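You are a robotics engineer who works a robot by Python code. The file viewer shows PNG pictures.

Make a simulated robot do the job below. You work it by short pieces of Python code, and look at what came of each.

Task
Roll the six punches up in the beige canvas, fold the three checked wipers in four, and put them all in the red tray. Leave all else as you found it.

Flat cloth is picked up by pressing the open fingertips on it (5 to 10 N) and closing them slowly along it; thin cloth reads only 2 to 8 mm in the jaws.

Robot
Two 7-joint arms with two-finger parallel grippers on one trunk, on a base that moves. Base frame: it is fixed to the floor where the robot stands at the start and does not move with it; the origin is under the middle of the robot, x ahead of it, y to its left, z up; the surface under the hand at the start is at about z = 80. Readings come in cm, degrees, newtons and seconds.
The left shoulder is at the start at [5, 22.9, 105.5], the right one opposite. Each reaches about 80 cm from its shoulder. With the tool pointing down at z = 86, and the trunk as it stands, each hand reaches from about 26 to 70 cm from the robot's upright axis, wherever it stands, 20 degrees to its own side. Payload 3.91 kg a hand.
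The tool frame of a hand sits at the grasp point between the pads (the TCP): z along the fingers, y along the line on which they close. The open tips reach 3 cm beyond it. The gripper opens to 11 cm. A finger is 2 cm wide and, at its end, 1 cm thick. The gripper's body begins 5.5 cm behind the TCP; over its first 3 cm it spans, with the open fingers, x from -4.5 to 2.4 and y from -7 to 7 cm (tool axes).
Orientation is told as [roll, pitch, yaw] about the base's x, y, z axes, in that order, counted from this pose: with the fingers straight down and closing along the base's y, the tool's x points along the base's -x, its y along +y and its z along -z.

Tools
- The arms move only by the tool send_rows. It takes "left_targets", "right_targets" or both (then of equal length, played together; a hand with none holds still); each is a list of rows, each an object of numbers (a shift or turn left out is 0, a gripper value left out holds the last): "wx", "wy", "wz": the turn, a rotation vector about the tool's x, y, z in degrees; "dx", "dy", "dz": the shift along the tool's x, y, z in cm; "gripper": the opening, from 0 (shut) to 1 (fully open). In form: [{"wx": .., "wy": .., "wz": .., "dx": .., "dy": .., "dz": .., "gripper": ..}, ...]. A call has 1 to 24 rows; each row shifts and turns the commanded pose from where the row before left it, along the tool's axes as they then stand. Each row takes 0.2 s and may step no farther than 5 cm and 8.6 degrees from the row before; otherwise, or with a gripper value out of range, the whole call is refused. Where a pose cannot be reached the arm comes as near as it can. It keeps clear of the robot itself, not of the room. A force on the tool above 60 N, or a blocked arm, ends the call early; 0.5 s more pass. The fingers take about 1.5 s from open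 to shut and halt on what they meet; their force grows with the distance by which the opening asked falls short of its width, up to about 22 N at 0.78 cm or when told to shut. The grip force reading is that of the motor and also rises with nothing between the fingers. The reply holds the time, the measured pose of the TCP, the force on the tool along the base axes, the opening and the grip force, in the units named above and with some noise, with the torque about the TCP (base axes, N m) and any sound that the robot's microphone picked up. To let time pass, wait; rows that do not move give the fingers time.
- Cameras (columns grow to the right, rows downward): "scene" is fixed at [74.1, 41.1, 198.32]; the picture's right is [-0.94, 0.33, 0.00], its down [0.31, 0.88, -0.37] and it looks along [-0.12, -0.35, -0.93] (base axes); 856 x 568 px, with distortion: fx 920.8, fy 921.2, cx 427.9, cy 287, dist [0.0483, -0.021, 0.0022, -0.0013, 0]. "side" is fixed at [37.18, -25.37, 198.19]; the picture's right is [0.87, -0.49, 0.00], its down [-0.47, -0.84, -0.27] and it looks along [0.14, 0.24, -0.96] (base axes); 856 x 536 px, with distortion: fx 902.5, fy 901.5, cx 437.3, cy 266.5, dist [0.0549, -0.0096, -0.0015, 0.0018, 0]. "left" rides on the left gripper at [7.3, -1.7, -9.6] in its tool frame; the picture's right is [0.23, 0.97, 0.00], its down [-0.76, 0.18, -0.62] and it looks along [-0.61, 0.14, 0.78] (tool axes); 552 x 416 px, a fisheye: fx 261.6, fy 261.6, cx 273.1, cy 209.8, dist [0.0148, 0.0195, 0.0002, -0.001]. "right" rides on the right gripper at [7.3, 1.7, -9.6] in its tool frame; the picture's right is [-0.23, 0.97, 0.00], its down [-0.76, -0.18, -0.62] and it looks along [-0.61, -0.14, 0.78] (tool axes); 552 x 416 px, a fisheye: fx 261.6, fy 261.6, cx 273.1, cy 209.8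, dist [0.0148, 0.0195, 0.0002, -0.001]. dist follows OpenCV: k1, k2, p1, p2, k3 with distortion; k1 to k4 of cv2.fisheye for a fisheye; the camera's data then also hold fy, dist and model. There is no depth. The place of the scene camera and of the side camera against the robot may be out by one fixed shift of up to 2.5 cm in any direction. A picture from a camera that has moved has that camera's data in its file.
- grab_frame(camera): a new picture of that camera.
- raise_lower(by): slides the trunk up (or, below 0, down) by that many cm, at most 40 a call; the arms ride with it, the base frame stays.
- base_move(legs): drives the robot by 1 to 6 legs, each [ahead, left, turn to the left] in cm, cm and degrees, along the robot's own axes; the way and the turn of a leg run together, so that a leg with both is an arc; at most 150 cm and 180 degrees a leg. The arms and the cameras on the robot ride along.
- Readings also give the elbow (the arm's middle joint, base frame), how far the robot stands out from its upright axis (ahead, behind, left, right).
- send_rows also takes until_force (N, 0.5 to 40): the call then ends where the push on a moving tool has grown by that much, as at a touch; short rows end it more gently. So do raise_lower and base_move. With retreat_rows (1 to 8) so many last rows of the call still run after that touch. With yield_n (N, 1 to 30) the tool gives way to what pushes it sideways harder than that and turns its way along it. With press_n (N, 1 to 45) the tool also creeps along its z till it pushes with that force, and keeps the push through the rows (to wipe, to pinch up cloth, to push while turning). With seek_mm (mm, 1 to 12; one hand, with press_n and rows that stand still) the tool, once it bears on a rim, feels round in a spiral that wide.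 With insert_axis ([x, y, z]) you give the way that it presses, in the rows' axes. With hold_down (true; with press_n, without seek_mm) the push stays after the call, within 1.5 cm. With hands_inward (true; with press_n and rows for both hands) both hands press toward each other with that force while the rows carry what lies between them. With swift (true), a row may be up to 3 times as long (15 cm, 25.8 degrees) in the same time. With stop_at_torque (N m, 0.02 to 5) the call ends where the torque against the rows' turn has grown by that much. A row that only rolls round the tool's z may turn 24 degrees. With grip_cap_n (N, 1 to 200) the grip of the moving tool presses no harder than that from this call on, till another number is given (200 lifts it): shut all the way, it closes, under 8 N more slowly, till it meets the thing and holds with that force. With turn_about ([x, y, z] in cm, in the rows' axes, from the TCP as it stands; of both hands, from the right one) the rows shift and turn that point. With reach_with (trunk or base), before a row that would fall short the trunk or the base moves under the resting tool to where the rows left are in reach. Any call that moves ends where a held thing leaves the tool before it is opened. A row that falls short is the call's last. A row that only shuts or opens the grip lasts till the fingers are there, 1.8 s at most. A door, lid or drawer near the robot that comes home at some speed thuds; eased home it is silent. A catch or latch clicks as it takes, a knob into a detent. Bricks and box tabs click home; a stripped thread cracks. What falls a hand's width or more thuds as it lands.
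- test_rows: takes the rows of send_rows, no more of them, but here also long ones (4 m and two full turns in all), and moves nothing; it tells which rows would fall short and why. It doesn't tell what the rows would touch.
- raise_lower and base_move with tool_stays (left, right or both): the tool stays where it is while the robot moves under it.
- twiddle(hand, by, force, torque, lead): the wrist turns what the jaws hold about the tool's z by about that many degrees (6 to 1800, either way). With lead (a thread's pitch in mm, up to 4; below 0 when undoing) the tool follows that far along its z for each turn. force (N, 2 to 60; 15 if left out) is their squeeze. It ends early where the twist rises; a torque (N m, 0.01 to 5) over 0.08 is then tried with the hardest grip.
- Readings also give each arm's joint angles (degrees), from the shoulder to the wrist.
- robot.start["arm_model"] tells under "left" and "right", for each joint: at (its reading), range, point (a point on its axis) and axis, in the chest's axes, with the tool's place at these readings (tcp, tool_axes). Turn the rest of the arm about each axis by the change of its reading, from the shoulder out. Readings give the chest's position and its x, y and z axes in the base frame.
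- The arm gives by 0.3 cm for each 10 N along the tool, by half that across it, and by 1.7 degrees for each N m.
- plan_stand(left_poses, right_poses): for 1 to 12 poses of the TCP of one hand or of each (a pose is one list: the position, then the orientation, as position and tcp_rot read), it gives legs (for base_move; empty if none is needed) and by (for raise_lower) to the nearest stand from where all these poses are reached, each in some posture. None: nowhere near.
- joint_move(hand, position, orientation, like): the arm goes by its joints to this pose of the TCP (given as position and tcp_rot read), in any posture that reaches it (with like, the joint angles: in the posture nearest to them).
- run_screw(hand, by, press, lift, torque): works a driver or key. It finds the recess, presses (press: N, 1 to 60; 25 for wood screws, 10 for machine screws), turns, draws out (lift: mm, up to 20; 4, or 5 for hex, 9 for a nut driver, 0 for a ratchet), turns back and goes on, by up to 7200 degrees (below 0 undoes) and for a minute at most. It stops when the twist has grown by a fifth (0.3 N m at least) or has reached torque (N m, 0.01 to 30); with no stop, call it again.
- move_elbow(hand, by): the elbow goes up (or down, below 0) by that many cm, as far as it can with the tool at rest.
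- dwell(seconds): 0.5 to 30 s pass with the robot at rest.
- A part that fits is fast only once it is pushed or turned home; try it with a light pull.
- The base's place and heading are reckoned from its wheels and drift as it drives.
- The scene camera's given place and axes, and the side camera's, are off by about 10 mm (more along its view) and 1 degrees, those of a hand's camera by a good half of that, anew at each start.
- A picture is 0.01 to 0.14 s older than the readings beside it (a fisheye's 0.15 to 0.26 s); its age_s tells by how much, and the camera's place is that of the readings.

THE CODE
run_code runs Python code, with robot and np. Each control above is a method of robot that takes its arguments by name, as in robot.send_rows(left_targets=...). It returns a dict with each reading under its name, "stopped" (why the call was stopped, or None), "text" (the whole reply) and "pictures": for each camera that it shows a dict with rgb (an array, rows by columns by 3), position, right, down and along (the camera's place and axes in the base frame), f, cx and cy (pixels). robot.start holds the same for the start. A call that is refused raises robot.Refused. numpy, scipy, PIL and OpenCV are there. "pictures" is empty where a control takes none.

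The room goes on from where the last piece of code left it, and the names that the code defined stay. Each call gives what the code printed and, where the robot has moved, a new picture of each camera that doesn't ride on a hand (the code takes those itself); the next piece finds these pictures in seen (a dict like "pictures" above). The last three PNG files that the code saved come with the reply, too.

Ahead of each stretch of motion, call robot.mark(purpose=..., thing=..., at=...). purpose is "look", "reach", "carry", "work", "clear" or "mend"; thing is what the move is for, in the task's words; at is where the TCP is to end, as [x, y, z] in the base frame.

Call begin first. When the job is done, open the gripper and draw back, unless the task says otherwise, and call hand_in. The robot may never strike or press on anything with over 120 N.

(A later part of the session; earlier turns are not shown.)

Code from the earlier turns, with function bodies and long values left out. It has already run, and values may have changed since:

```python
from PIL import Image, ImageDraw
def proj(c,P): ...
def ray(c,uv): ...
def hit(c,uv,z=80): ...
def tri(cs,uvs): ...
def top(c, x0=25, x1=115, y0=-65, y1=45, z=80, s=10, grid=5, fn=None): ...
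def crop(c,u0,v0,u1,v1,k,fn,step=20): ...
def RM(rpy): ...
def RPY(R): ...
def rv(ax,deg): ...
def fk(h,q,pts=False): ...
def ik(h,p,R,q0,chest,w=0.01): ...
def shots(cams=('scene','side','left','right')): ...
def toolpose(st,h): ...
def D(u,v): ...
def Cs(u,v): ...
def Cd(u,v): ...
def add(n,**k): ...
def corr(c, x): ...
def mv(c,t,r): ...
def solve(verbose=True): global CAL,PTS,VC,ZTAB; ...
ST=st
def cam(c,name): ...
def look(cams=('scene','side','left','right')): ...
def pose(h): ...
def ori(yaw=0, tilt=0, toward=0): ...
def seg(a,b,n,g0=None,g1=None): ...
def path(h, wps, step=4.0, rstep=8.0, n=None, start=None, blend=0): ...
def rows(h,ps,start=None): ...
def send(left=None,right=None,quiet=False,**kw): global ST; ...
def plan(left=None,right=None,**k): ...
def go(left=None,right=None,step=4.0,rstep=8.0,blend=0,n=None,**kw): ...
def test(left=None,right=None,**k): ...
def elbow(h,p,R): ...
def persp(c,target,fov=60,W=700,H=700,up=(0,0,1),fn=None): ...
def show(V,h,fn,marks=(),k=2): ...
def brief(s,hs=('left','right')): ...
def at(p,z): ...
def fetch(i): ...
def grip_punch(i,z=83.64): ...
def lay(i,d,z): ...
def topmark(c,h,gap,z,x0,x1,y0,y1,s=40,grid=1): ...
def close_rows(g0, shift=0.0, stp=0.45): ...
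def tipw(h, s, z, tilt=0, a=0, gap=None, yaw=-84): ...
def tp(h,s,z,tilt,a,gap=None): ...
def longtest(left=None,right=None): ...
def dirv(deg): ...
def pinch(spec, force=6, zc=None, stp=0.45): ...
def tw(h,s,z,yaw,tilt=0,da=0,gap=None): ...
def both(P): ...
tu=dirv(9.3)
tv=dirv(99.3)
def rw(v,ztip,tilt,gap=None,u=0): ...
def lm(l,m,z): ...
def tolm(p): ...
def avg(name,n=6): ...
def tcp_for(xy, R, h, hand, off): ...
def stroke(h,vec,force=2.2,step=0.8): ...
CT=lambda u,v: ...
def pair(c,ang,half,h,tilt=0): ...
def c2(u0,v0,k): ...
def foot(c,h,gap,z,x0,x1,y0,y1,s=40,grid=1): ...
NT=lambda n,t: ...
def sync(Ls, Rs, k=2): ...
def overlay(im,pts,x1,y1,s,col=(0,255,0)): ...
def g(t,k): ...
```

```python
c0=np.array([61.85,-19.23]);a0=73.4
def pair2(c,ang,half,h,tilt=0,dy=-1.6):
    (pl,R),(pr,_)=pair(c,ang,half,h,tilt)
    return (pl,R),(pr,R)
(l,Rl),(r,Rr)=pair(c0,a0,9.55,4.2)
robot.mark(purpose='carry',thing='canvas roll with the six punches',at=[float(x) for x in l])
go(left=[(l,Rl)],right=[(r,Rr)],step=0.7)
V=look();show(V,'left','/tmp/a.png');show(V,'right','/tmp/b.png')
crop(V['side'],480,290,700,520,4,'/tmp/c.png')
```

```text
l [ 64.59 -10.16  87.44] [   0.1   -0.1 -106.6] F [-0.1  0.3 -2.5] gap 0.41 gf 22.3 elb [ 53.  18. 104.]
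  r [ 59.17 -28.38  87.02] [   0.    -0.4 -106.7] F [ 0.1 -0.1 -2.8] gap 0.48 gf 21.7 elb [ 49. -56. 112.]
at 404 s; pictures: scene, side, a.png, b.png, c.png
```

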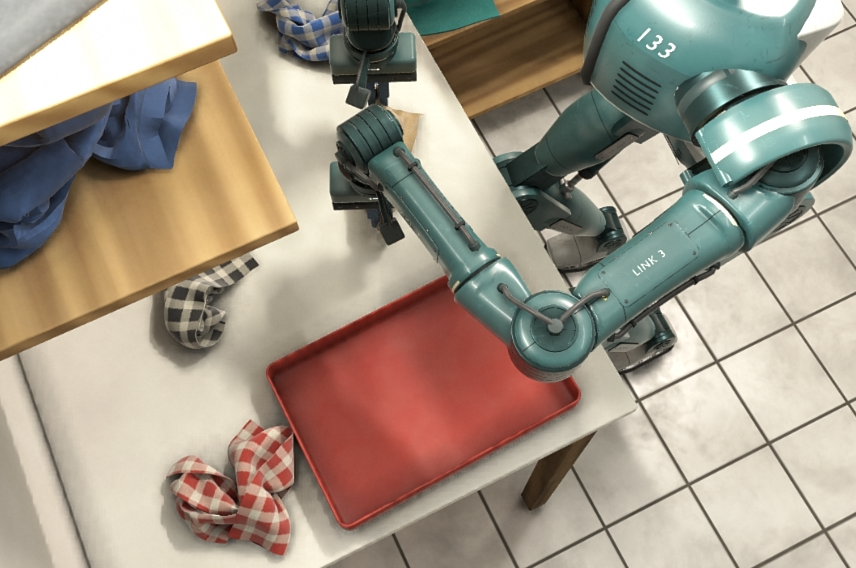

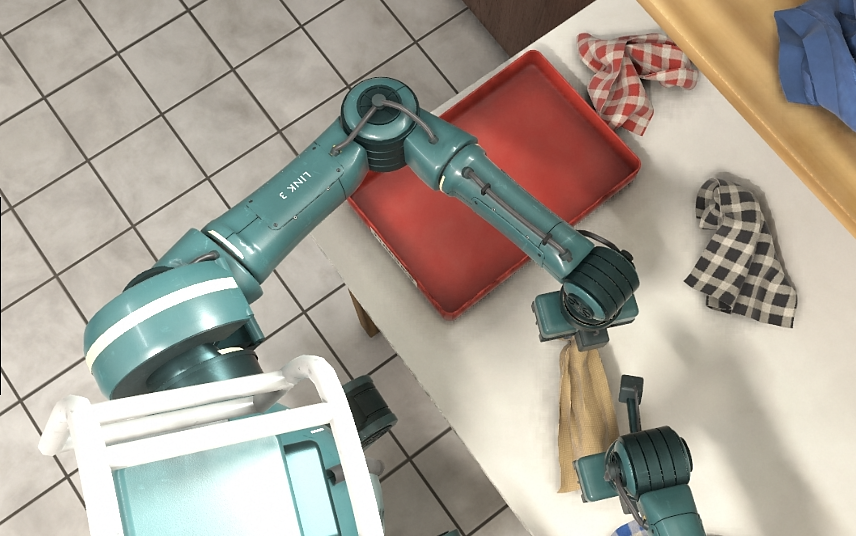

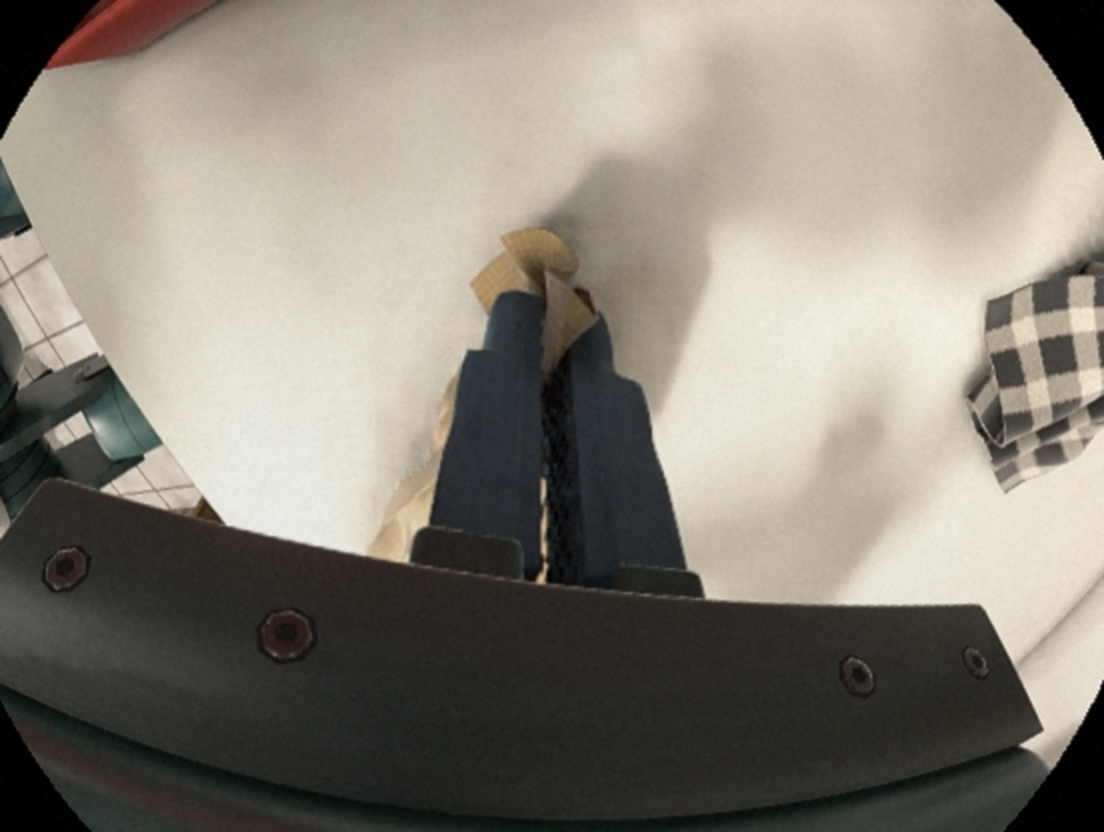

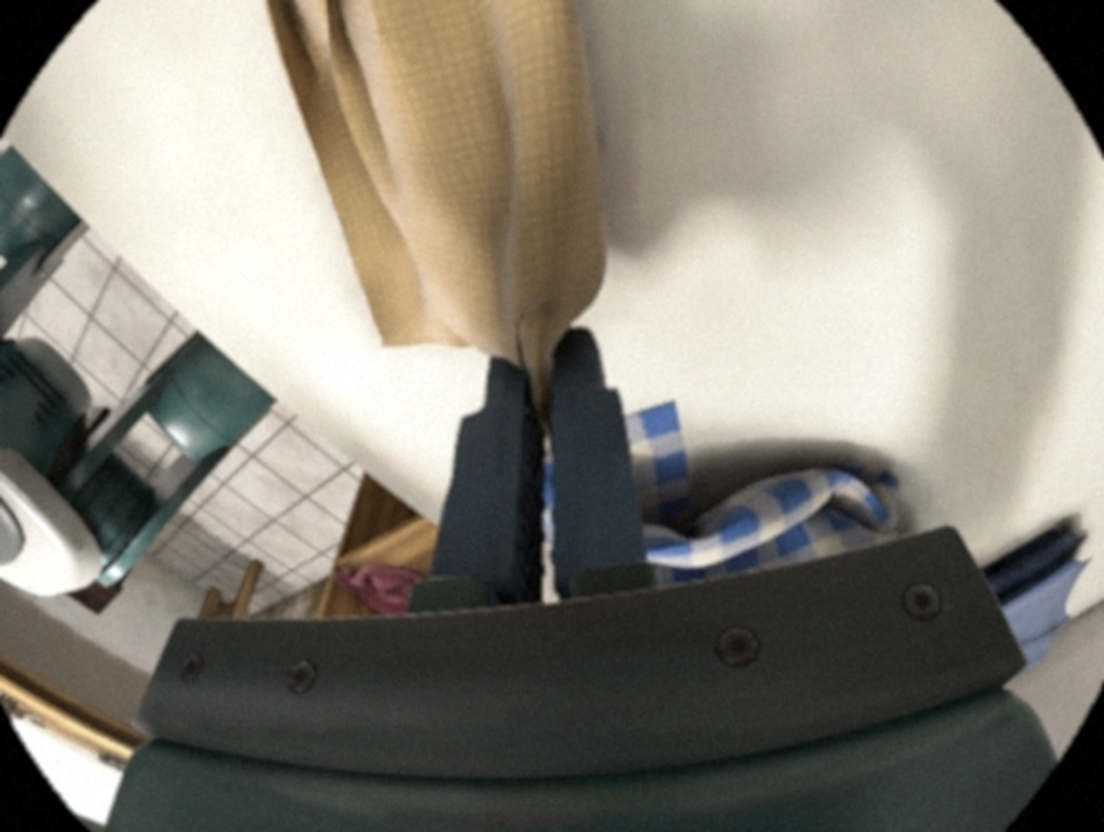

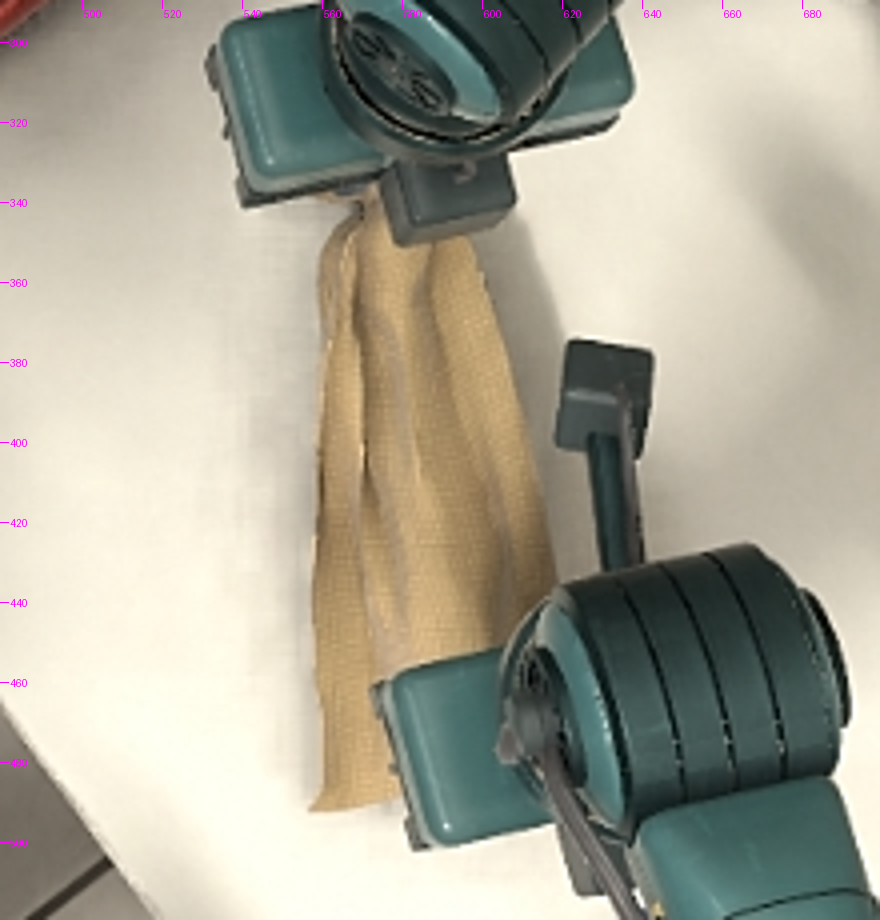

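```python
print(tu,tv,CT(0,-7.3))
def pairpath(keys,ns):
    # keys: (centre,ang,half,h); smooth line through them
    from scipy.interpolate import PchipInterpolator as PI
    K=np.array([[k[0][0],k[0][1],k[1],k[2],k[3]] for k in keys]);T=np.r_[0,np.cumsum(ns)]
    f=PI(T,K,axis=0);Ls=[];Rs=[]
    for t in range(1,T[-1]+1):
        q=f(t);(l,Rl),(r,Rr)=pair(q[:2],q[2],q[3],q[4]);Ls.append((l,Rl,None));Rs.append((r,Rr,None))
    return Ls,Rs
keys=[(c0,73.4,9.55,4.2),((64.5,-15.0),50,9.6,7.0),((67.5,-7.5),22,9.6,9.3),((68.0,-1.0),11,9.6,9.5),(CT(0,-7.3),9.3,9.6,9.0)]
Ls,Rs=pairpath(keys,[6,7,5,5])
pl={'left':rows('left',Ls),'right':rows('right',Rs)}
print(max(np.linalg.norm([r.get('dx',0),r.get('dy',0),r.get('dz',0)]) for h in pl for r in pl[h]))
print(robot.test_rows(left_targets=pl['left'],right_targets=pl['right'])['text'][:600])
(l,Rl),(r,Rr)=pair(CT(0,-5.8),9.3,9.6,0.6)
L2=Ls[5::6]+[Ls[-1],(l,Rl,None)];R2=Rs[5::6]+[Rs[-1],(r,Rr,None)]
print(robot.test_rows(left_targets=rows('left',L2),right_targets=rows('right',R2))['text'][:600])
for a,b in zip(Ls[::3],Rs[::3]): print(a[0].round(1),b[0].round(1))
```

```text
[0.99 0.16 0.  ] [-0.16  0.99  0.  ] [67.68  5.7 ]
1.7571888060194327
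every row is in reach
every row is in reach
[65.6 -9.7 88. ] [ 59.  -27.6  87.6]
[68.7 -8.5 89.5] [ 58.5 -24.7  89.1]
[71.6 -7.2 90.7] [ 58.3 -21.   90.3]
[74.5 -5.8 91.9] [ 58.4 -16.2  91.5]
[76.4 -3.9 92.6] [ 58.6 -11.1  92.2]
[77.2 -1.4 92.8] [58.6 -6.  92.4]
[77.4  2.1 92.8] [58.5 -1.4 92.4]
[77.3  5.9 92.5] [58.3  2.8 92.1]
at 404 s; pictures: scene, side
```

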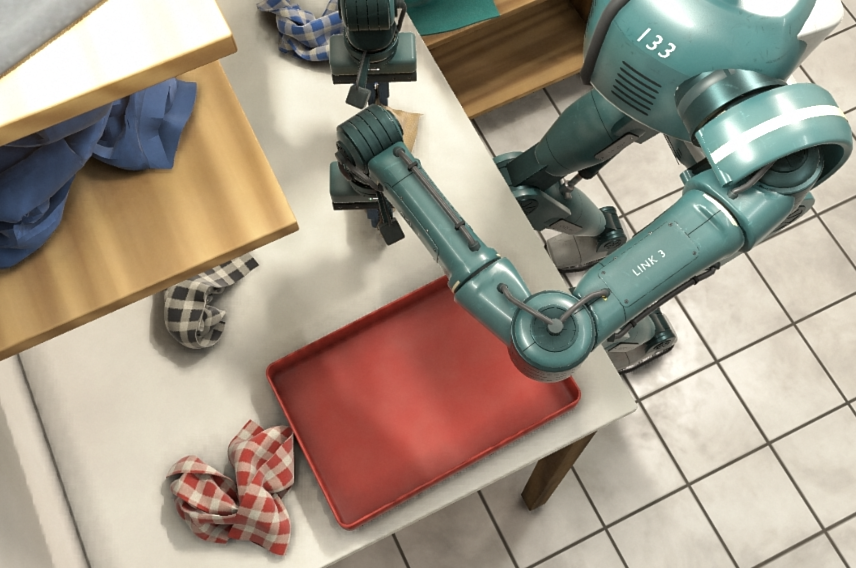

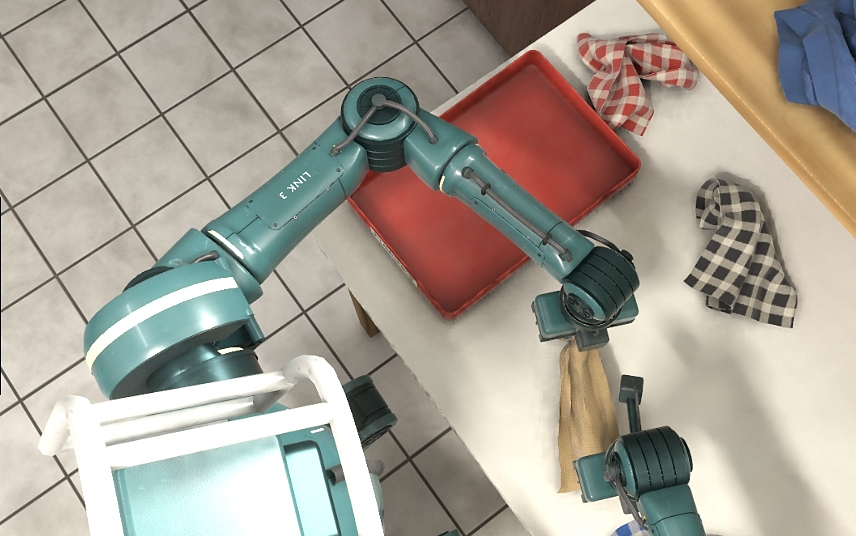

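```python
robot.mark(purpose='carry',thing='canvas roll with the six punches',at=[float(x) for x in Ls[-1][0]])
send(left=pl['left'][:13],right=pl['right'][:13])
ok=min(ST['left_gripper_force'],ST['right_gripper_force'])>18 and min(ST['left_finger_gap'],ST['right_finger_gap'])>0.33 and ST['left_force'][2]+ST['right_force'][2]<-4.3 and not ST['stopped']
print(ok)
if ok: send(left=pl['left'][13:],right=pl['right'][13:])
V=look();show(V,'left','/tmp/a.png');show(V,'right','/tmp/b.png')
```

```text
l [76.38 -3.91 92.64] [   0.     0.1 -157.8] F [-0.4 -0.5 -2.4] gap 0.41 gf 21.5 elb [ 54.  16. 108.]
  r [ 58.59 -11.12  92.19] [  -0.3    0.2 -158. ] F [ 0.3  0.1 -2.9] gap 0.44 gf 22.7 elb [ 53. -41. 116.]
True
  l [77.13  7.28 92.36] [   0.    -0.1 -170.6] F [-0.6 -0.5 -2.3] gap 0.41 gf 21.9 elb [ 51.  22. 107.]
  r [58.18  4.09 91.95] [   0.     0.1 -170.4] F [ 0.7  0.3 -2.8] gap 0.44 gf 21.9 elb [ 51. -25. 114.]
at 411 s; pictures: scene, side, a.png, b.png
```

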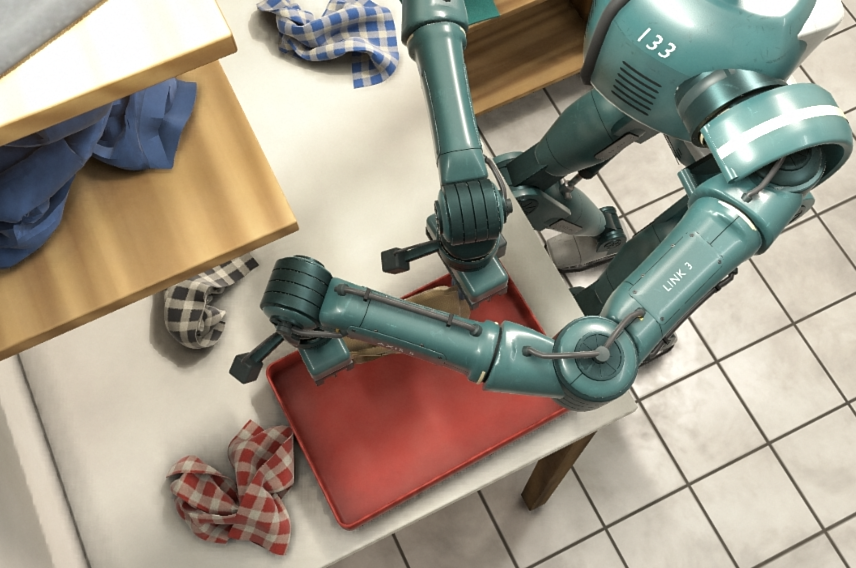

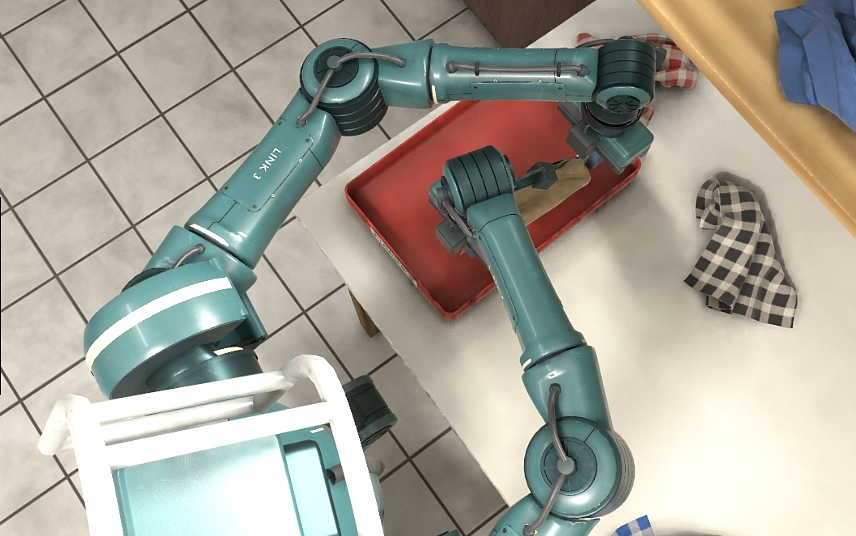

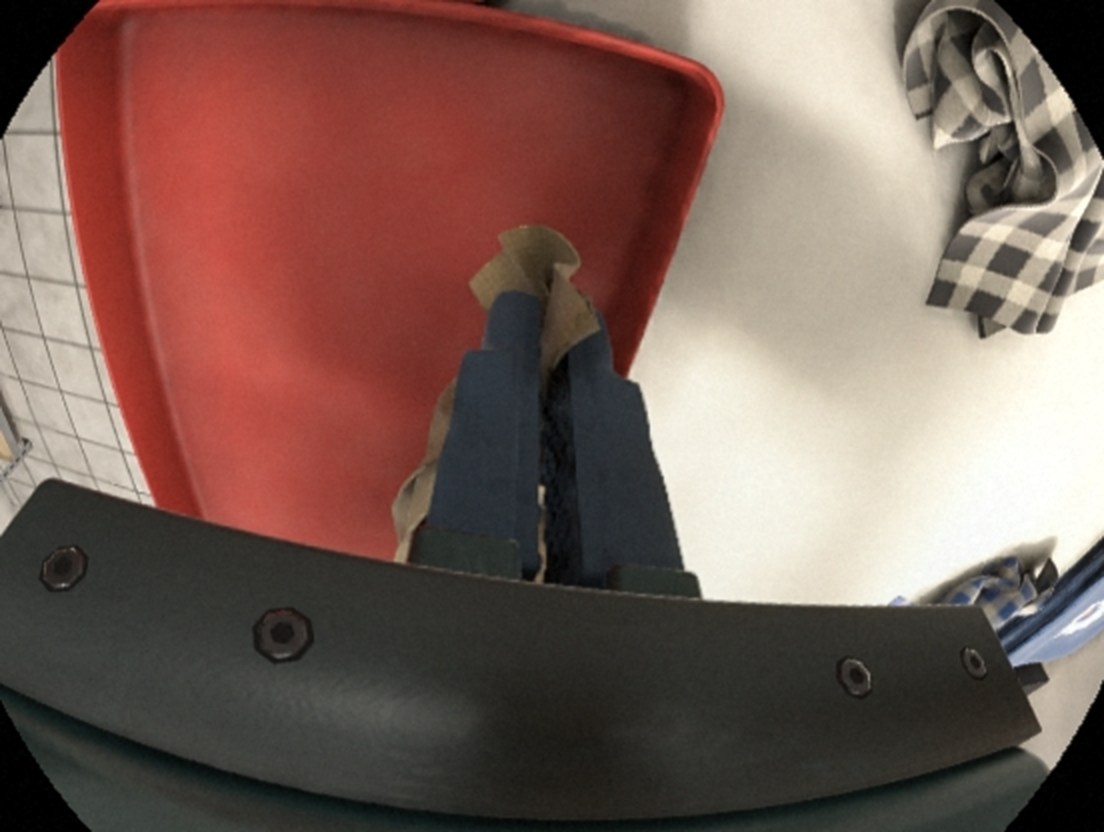

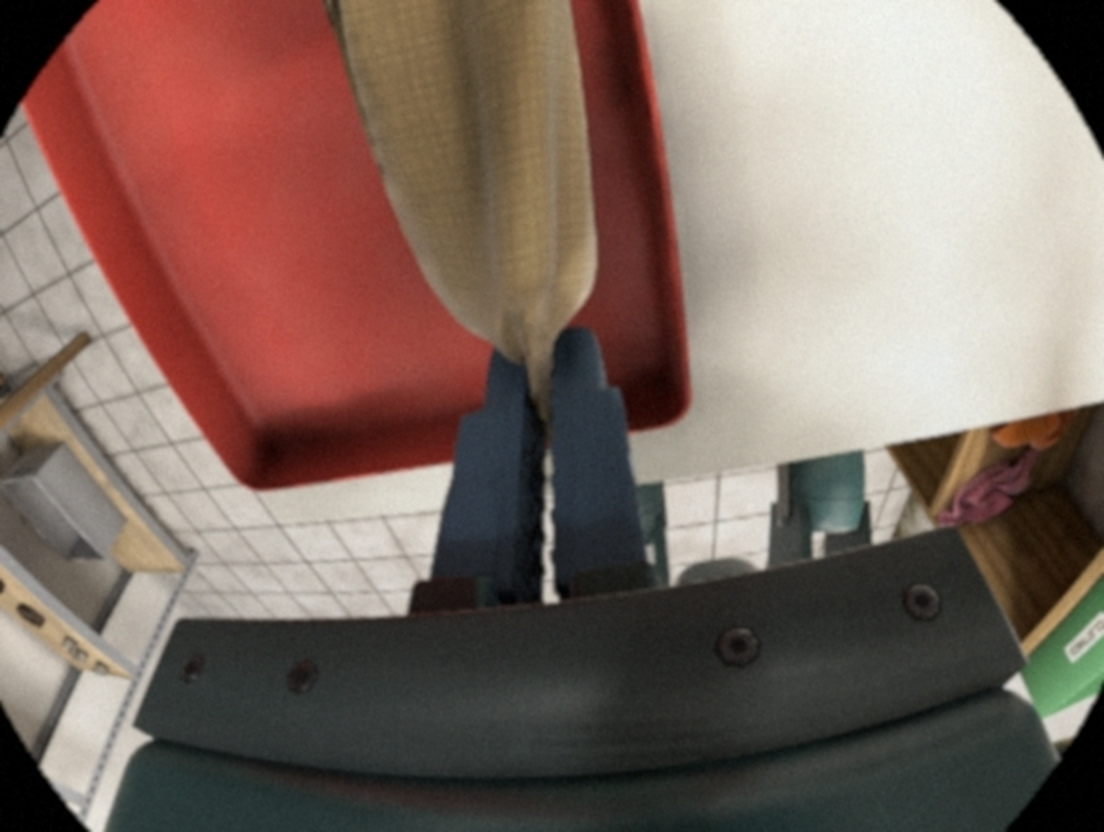

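```python
keys=[(CT(0,-7.3),9.3,9.6,9.0),(CT(0.1,-8.0),9.3,9.6,6.6),(CT(0.2,-6.5),9.3,9.6,4.0),(CT(0.2,-5.0),9.3,9.65,1.9),(CT(0.2,-4.9),9.3,9.7,1.0)]
Ls,Rs=pairpath(keys,[3,4,4,2])
pl={'left':rows('left',Ls),'right':rows('right',Rs)}
t=robot.test_rows(left_targets=pl['left'],right_targets=pl['right'])['text'];print(t[:400])
if t.startswith('every'):
    robot.mark(purpose='carry',thing='canvas roll with the six punches',at=[float(x) for x in Ls[-1][0]])
    send(**pl)
V=look();show(V,'left','/tmp/a.png');show(V,'right','/tmp/b.png')
```

```text
right hand would fall short: row 11 (row 11: joint 2 at its end (1 is at the shoulder); short by 0.3 cm and 0.0 degrees; no clear posture reaches the last pose from here; it does with the base 10.0 cm ahead and 0.0 to the left; it does with the tool turned by [15.0, 2.0, 0.0] degrees about the base axes; with reach_with the robot looks for a place from which the rows are in reach)
at 411 s; pictures: scene, side, a.png, b.png
```

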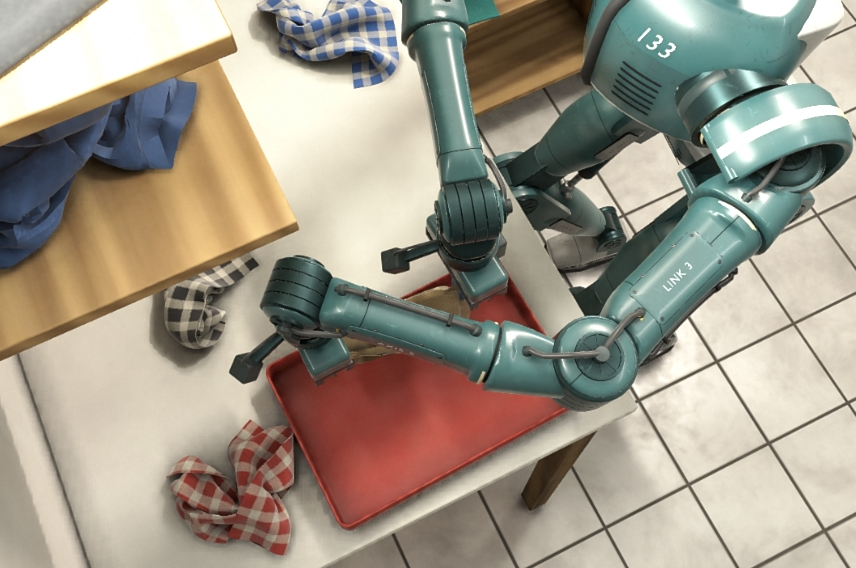

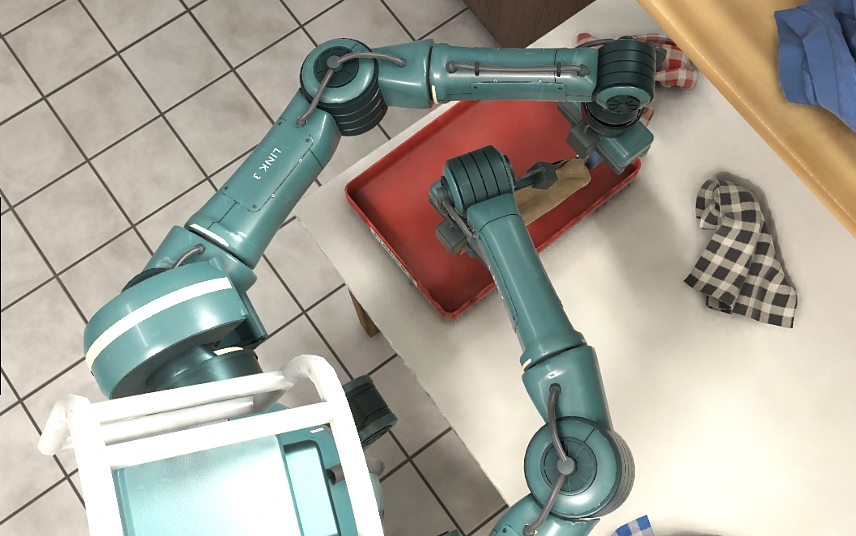

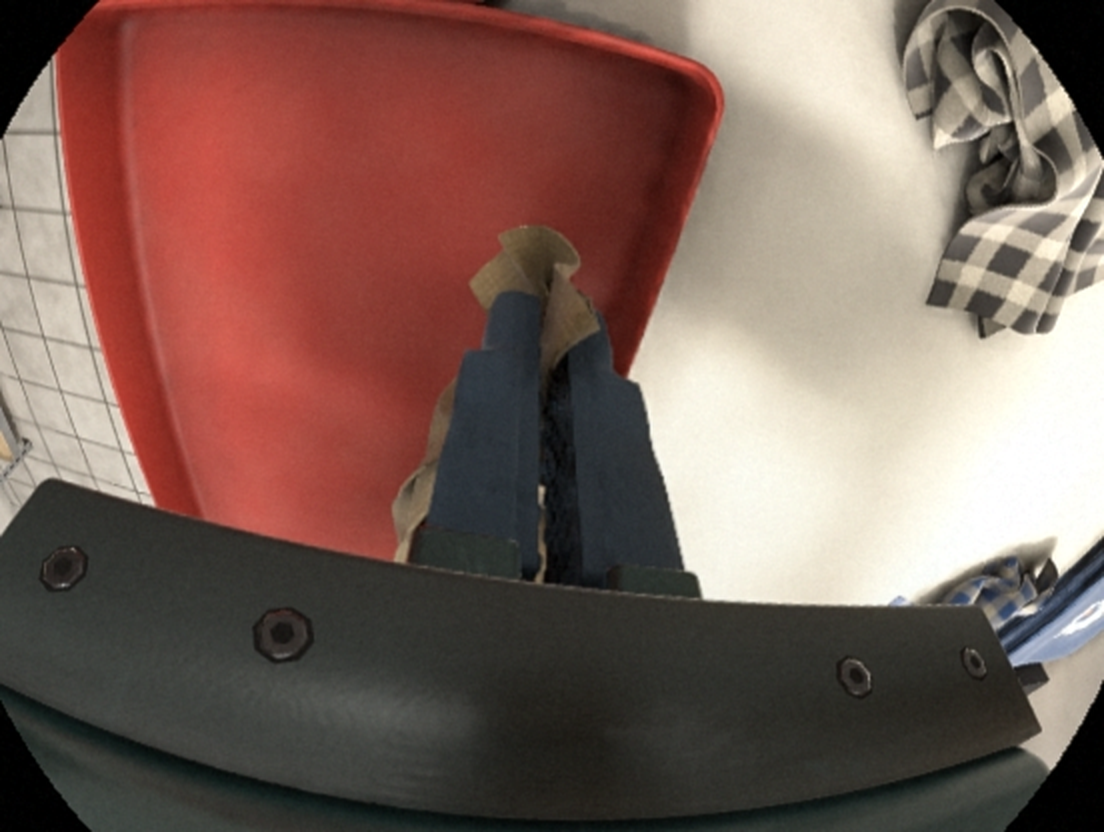

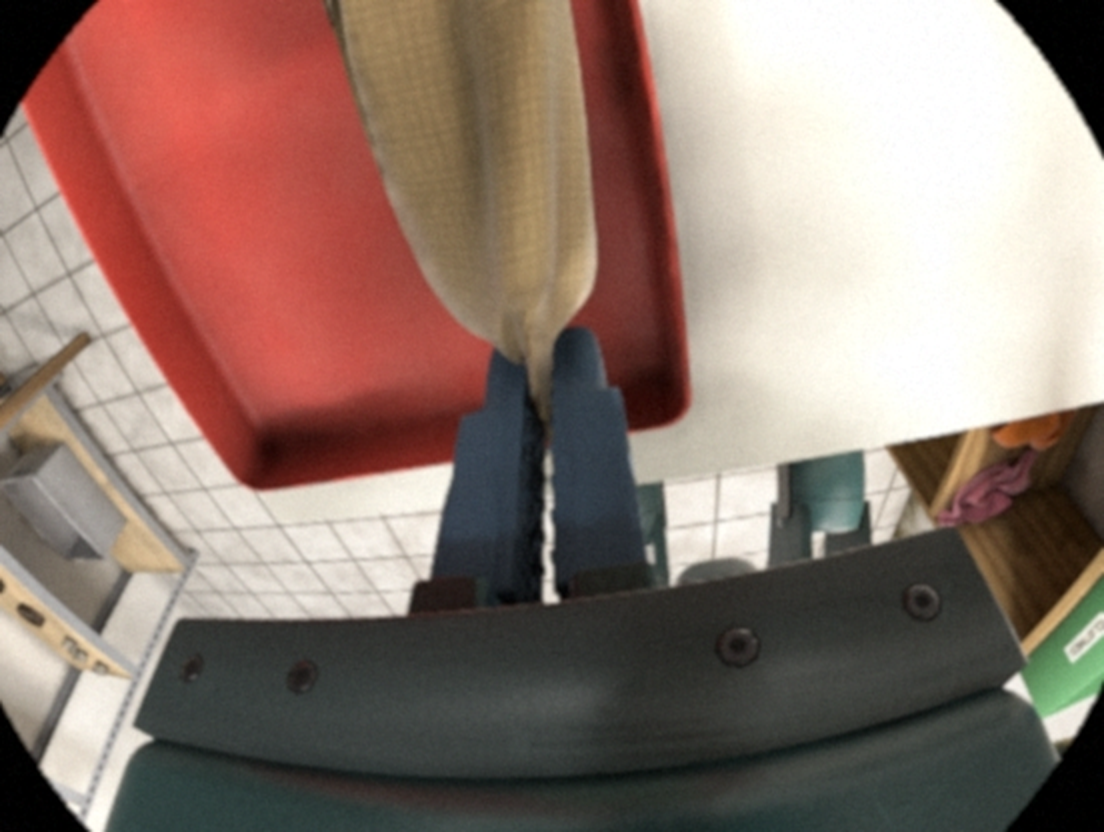

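```python
keys=[(CT(0,-7.3),9.3,9.6,9.0),(CT(0,-8.2),9.3,9.6,6.6),(CT(0,-7.0),9.3,9.6,4.0),(CT(0,-5.8),9.3,9.65,1.9),(CT(0,-5.75),9.3,9.7,1.0)]
Ls,Rs=pairpath(keys,[3,4,4,2])
pl={'left':rows('left',Ls),'right':rows('right',Rs)}
t=robot.test_rows(left_targets=pl['left'],right_targets=pl['right'])['text'];print(t[:400])
if t.startswith('every'):
    robot.mark(purpose='carry',thing='canvas roll with the six punches',at=[float(x) for x in Ls[-1][0]])
    send(**pl)
V=look();show(V,'left','/tmp/a.png');show(V,'right','/tmp/b.png')
```

```text
every row is in reach
  l [77.06  8.8  84.46] [   0.    -0.1 -170.6] F [-0.5  0.1  1.8] gap 0.41 gf 22.1 elb [ 51.  23. 104.]
  r [57.83  5.75 84.07] [   0.1    0.2 -170.9] F [0.3 0.  3. ] gap 0.44 gf 22.5 elb [ 52. -23. 108.]
at 414 s; pictures: scene, side, a.png, b.png
```

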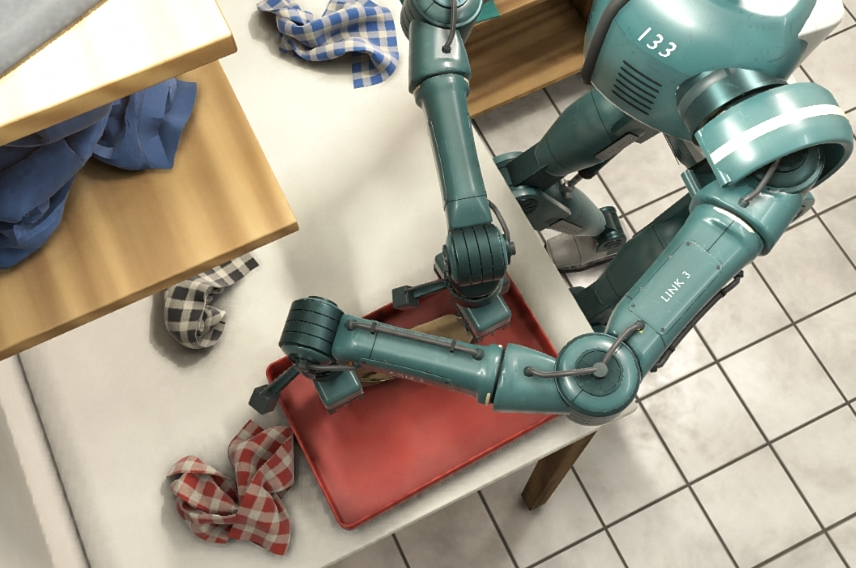

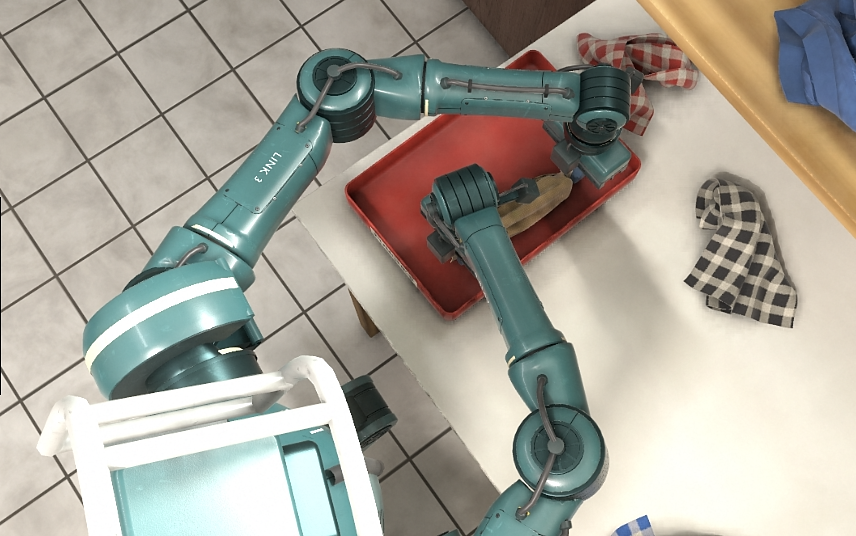

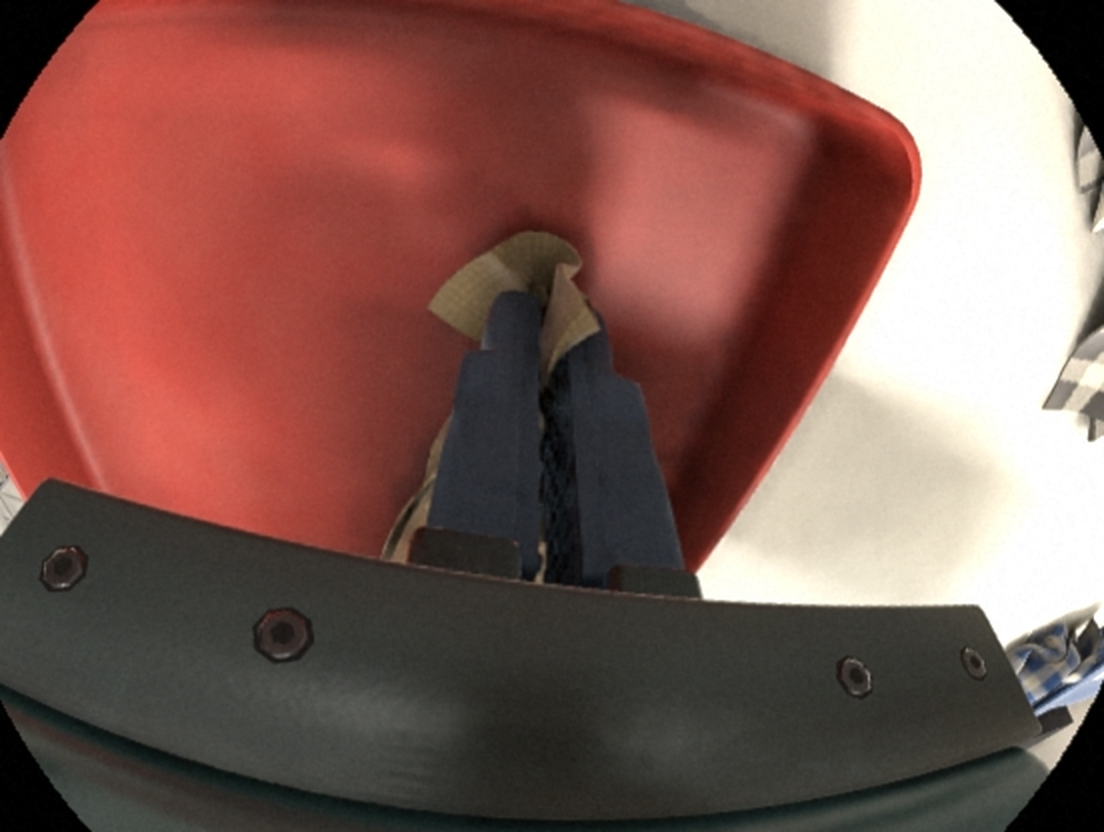

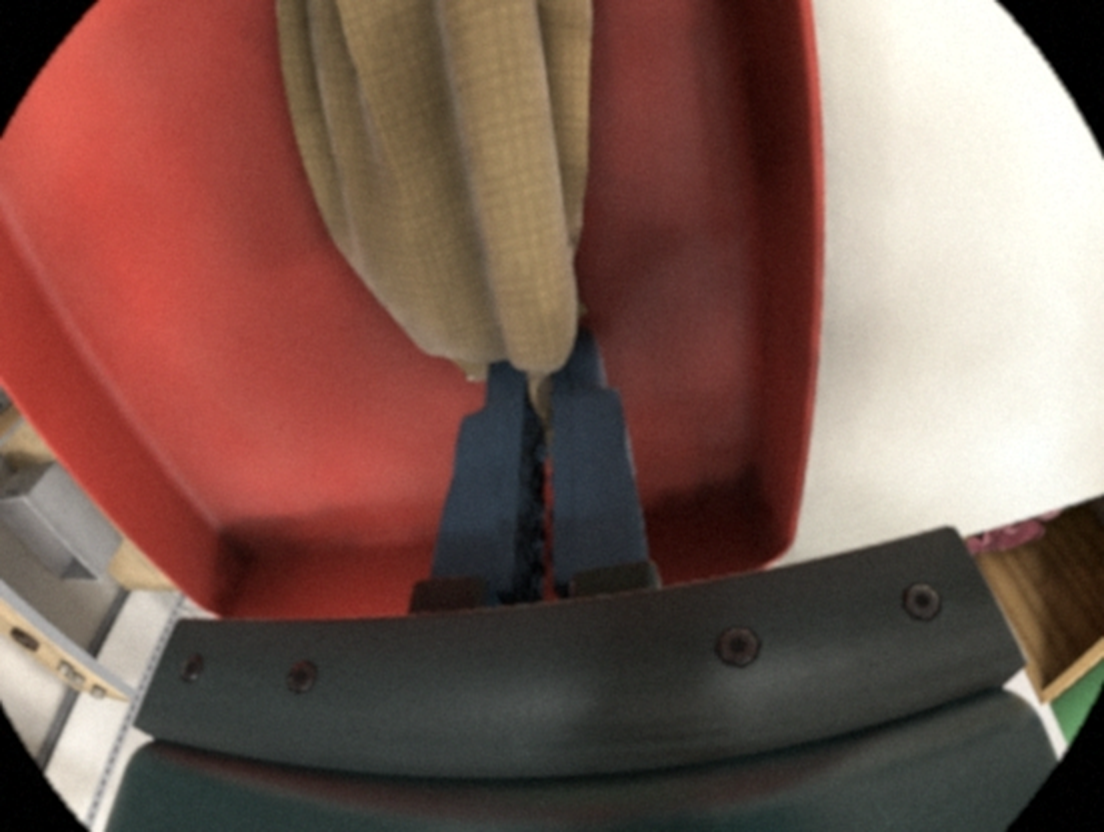

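```python
S=avg('side',8);C=avg('scene',8)
a=top(C,x0=48,x1=74,y0=-58,y1=-30,z=80.3,s=36,grid=2);Image.fromarray(a).save('/tmp/a.png')
a=top(S,x0=78,x1=102,y0=-27,y1=2,z=80.3,s=36,grid=2);Image.fromarray(a).save('/tmp/b.png')
a=top(C,x0=80,x1=106,y0=4,y1=32,z=80.3,s=36,grid=2);Image.fromarray(a).save('/tmp/c.png')
print([l for l in robot.start['text'].split('\n') if 'stands' in l])
```

```text
['stands out: [58.0, 30.0, 49.0, 47.0]']
at 414 s; pictures: a.png, b.png, c.png
```

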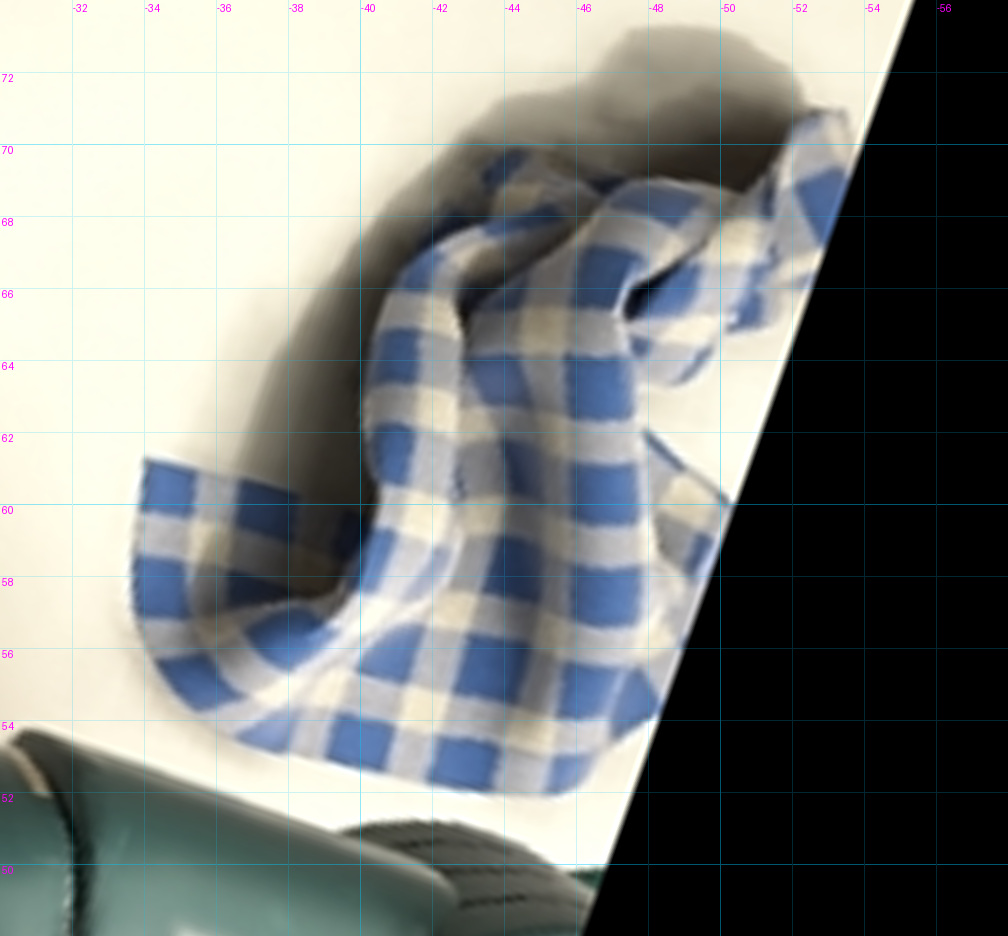

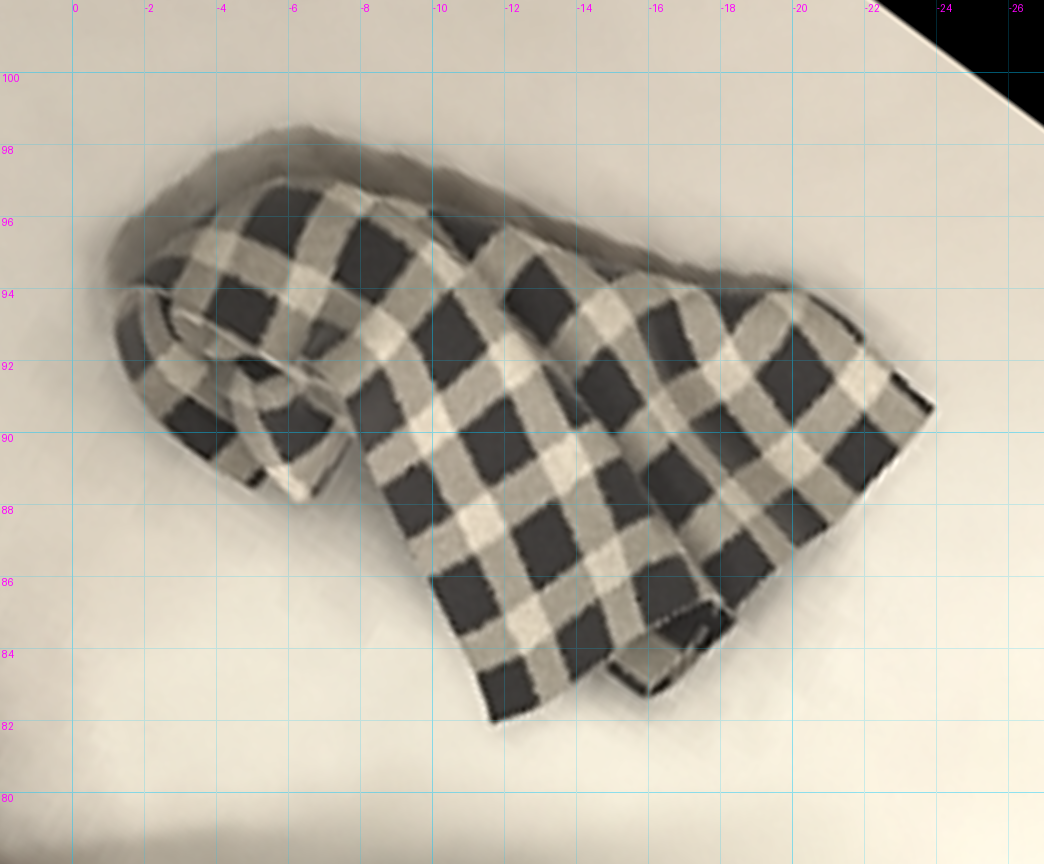

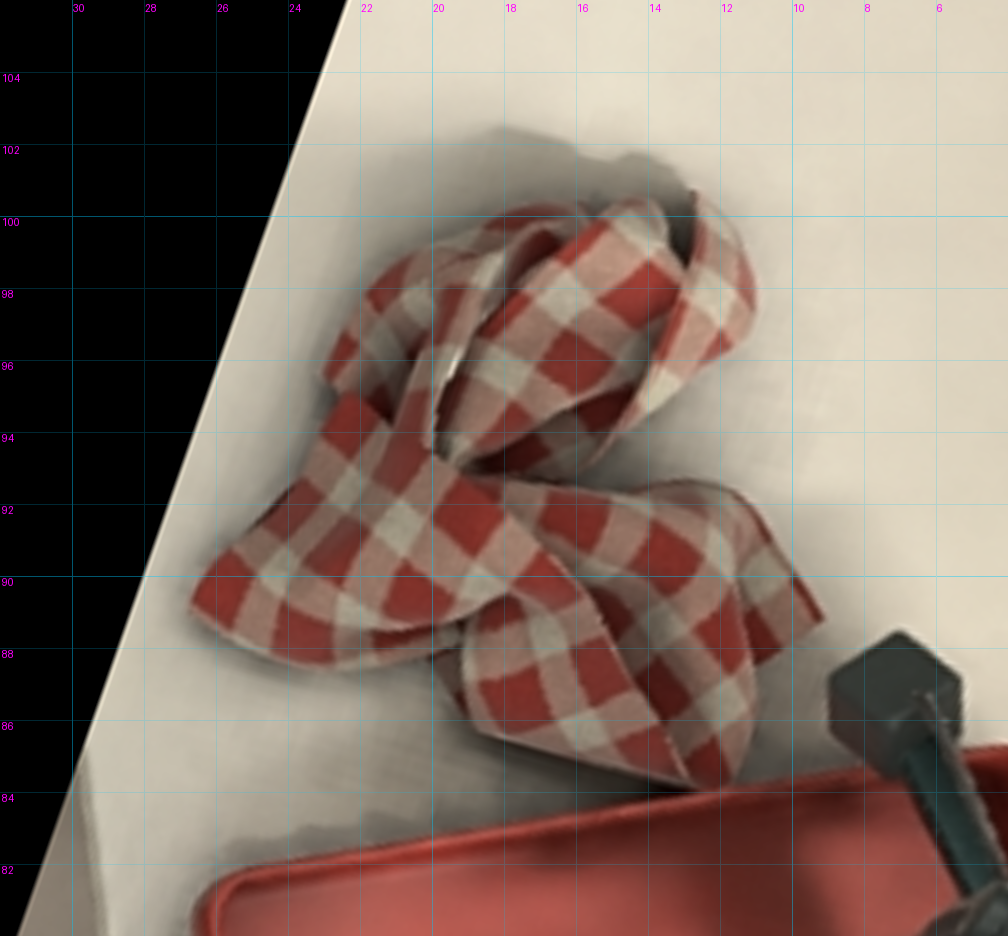

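```python
K1=np.array([82.0,-11.65]);cK=K1+3.1*dirv(-18)[:2]+[0.3,0]
for tilt in (14,18,22):
    RK=ori(-18,tilt,-18);pK=tcp_for(cK,RK,0,'left',(0.8,0,3))
    pl_,Rl=pose('left')
    ps=path('left',[(pl_+[0,0,7],Rl),(pK+[-2.5,1,7],RK),(pK,RK)],step=5,rstep=25)
    print(tilt,pK.round(1),len(ps),robot.test_rows(left_targets=rows('left',ps))['text'][:300])
```

```text
14 [ 85.3 -12.6  83.4] 10 left hand would fall short: row 9, 10 (row 9: the arm would meet the other arm; short by 1.2 cm and 3.0 degrees; no clear posture reaches the last pose from here; it does with the base 10.0 cm ahead and 0.0 to the left; it does with the tool turned by [13.0, -27.0, 5.0] degrees about the base axes; 
18 [ 85.1 -12.6  83.4] 10 left hand would fall short: row 10 (row 10: the arm would meet the other arm; short by 3.4 cm and 0.0 degrees; another posture of the arm reaches the last pose; with reach_with the robot looks for a place from which the rows are in reach)
22 [ 84.9 -12.5  83.4] 10 left hand would fall short: row 10 (row 10: the arm would meet the other arm; short by 2.3 cm and 0.0 degrees; the last pose is in reach with the trunk moved by -5.0 cm; with reach_with the robot looks for a place from which the rows are in reach)
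at 414 s; pictures: scene, side
```

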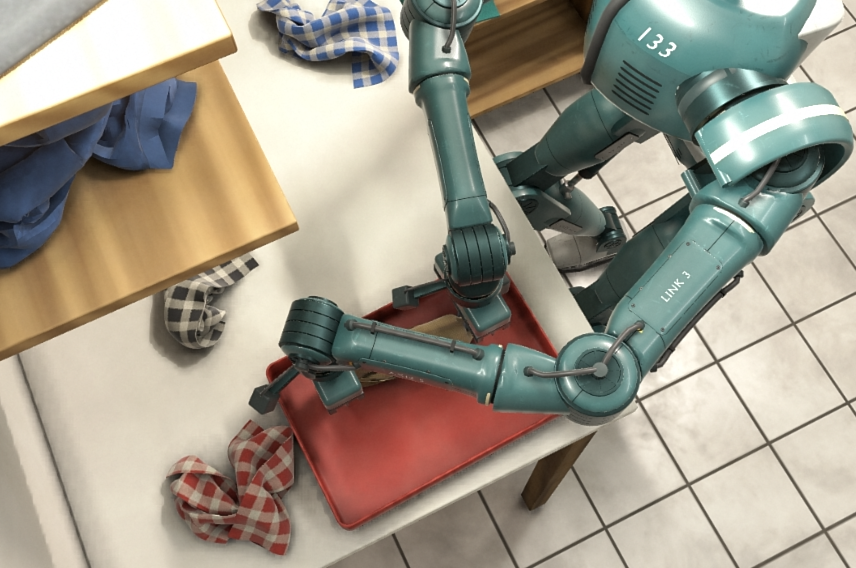

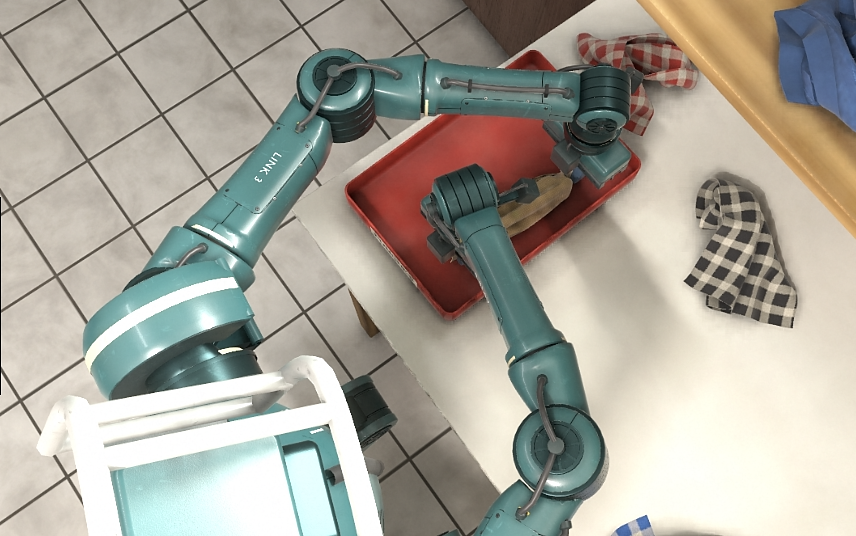

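```python
pr_,Rr=pose('right');pW=np.array([68,-31,92.0]);RW=ori(-88)
for tilt in (16,20,24):
    RK=ori(-18,tilt,-18);pK=tcp_for(cK,RK,0,'left',(0.8,0,3))
    a=path('left',[(pl_+[0,0,7],Rl),(pK+[-2.5,1,7],RK),(pK,RK)],step=5,rstep=25,n=12)
    b=path('right',[(pr_+[0,0,7],Rr),(pW,RW)],step=5,rstep=25,n=10)
    b=b+[b[-1]]*(len(a)-len(b))
    print(tilt,pK.round(1),len(a),len(b),robot.test_rows(left_targets=rows('left',a),right_targets=rows('right',b))['text'][:300])
```

```text
16 [ 85.2 -12.6  83.4] 12 12 every row is in reach
20 [ 85.  -12.5  83.4] 12 12 every row is in reach
24 [ 84.8 -12.5  83.4] 12 12 every row is in reach
at 414 s; pictures: scene, side
```

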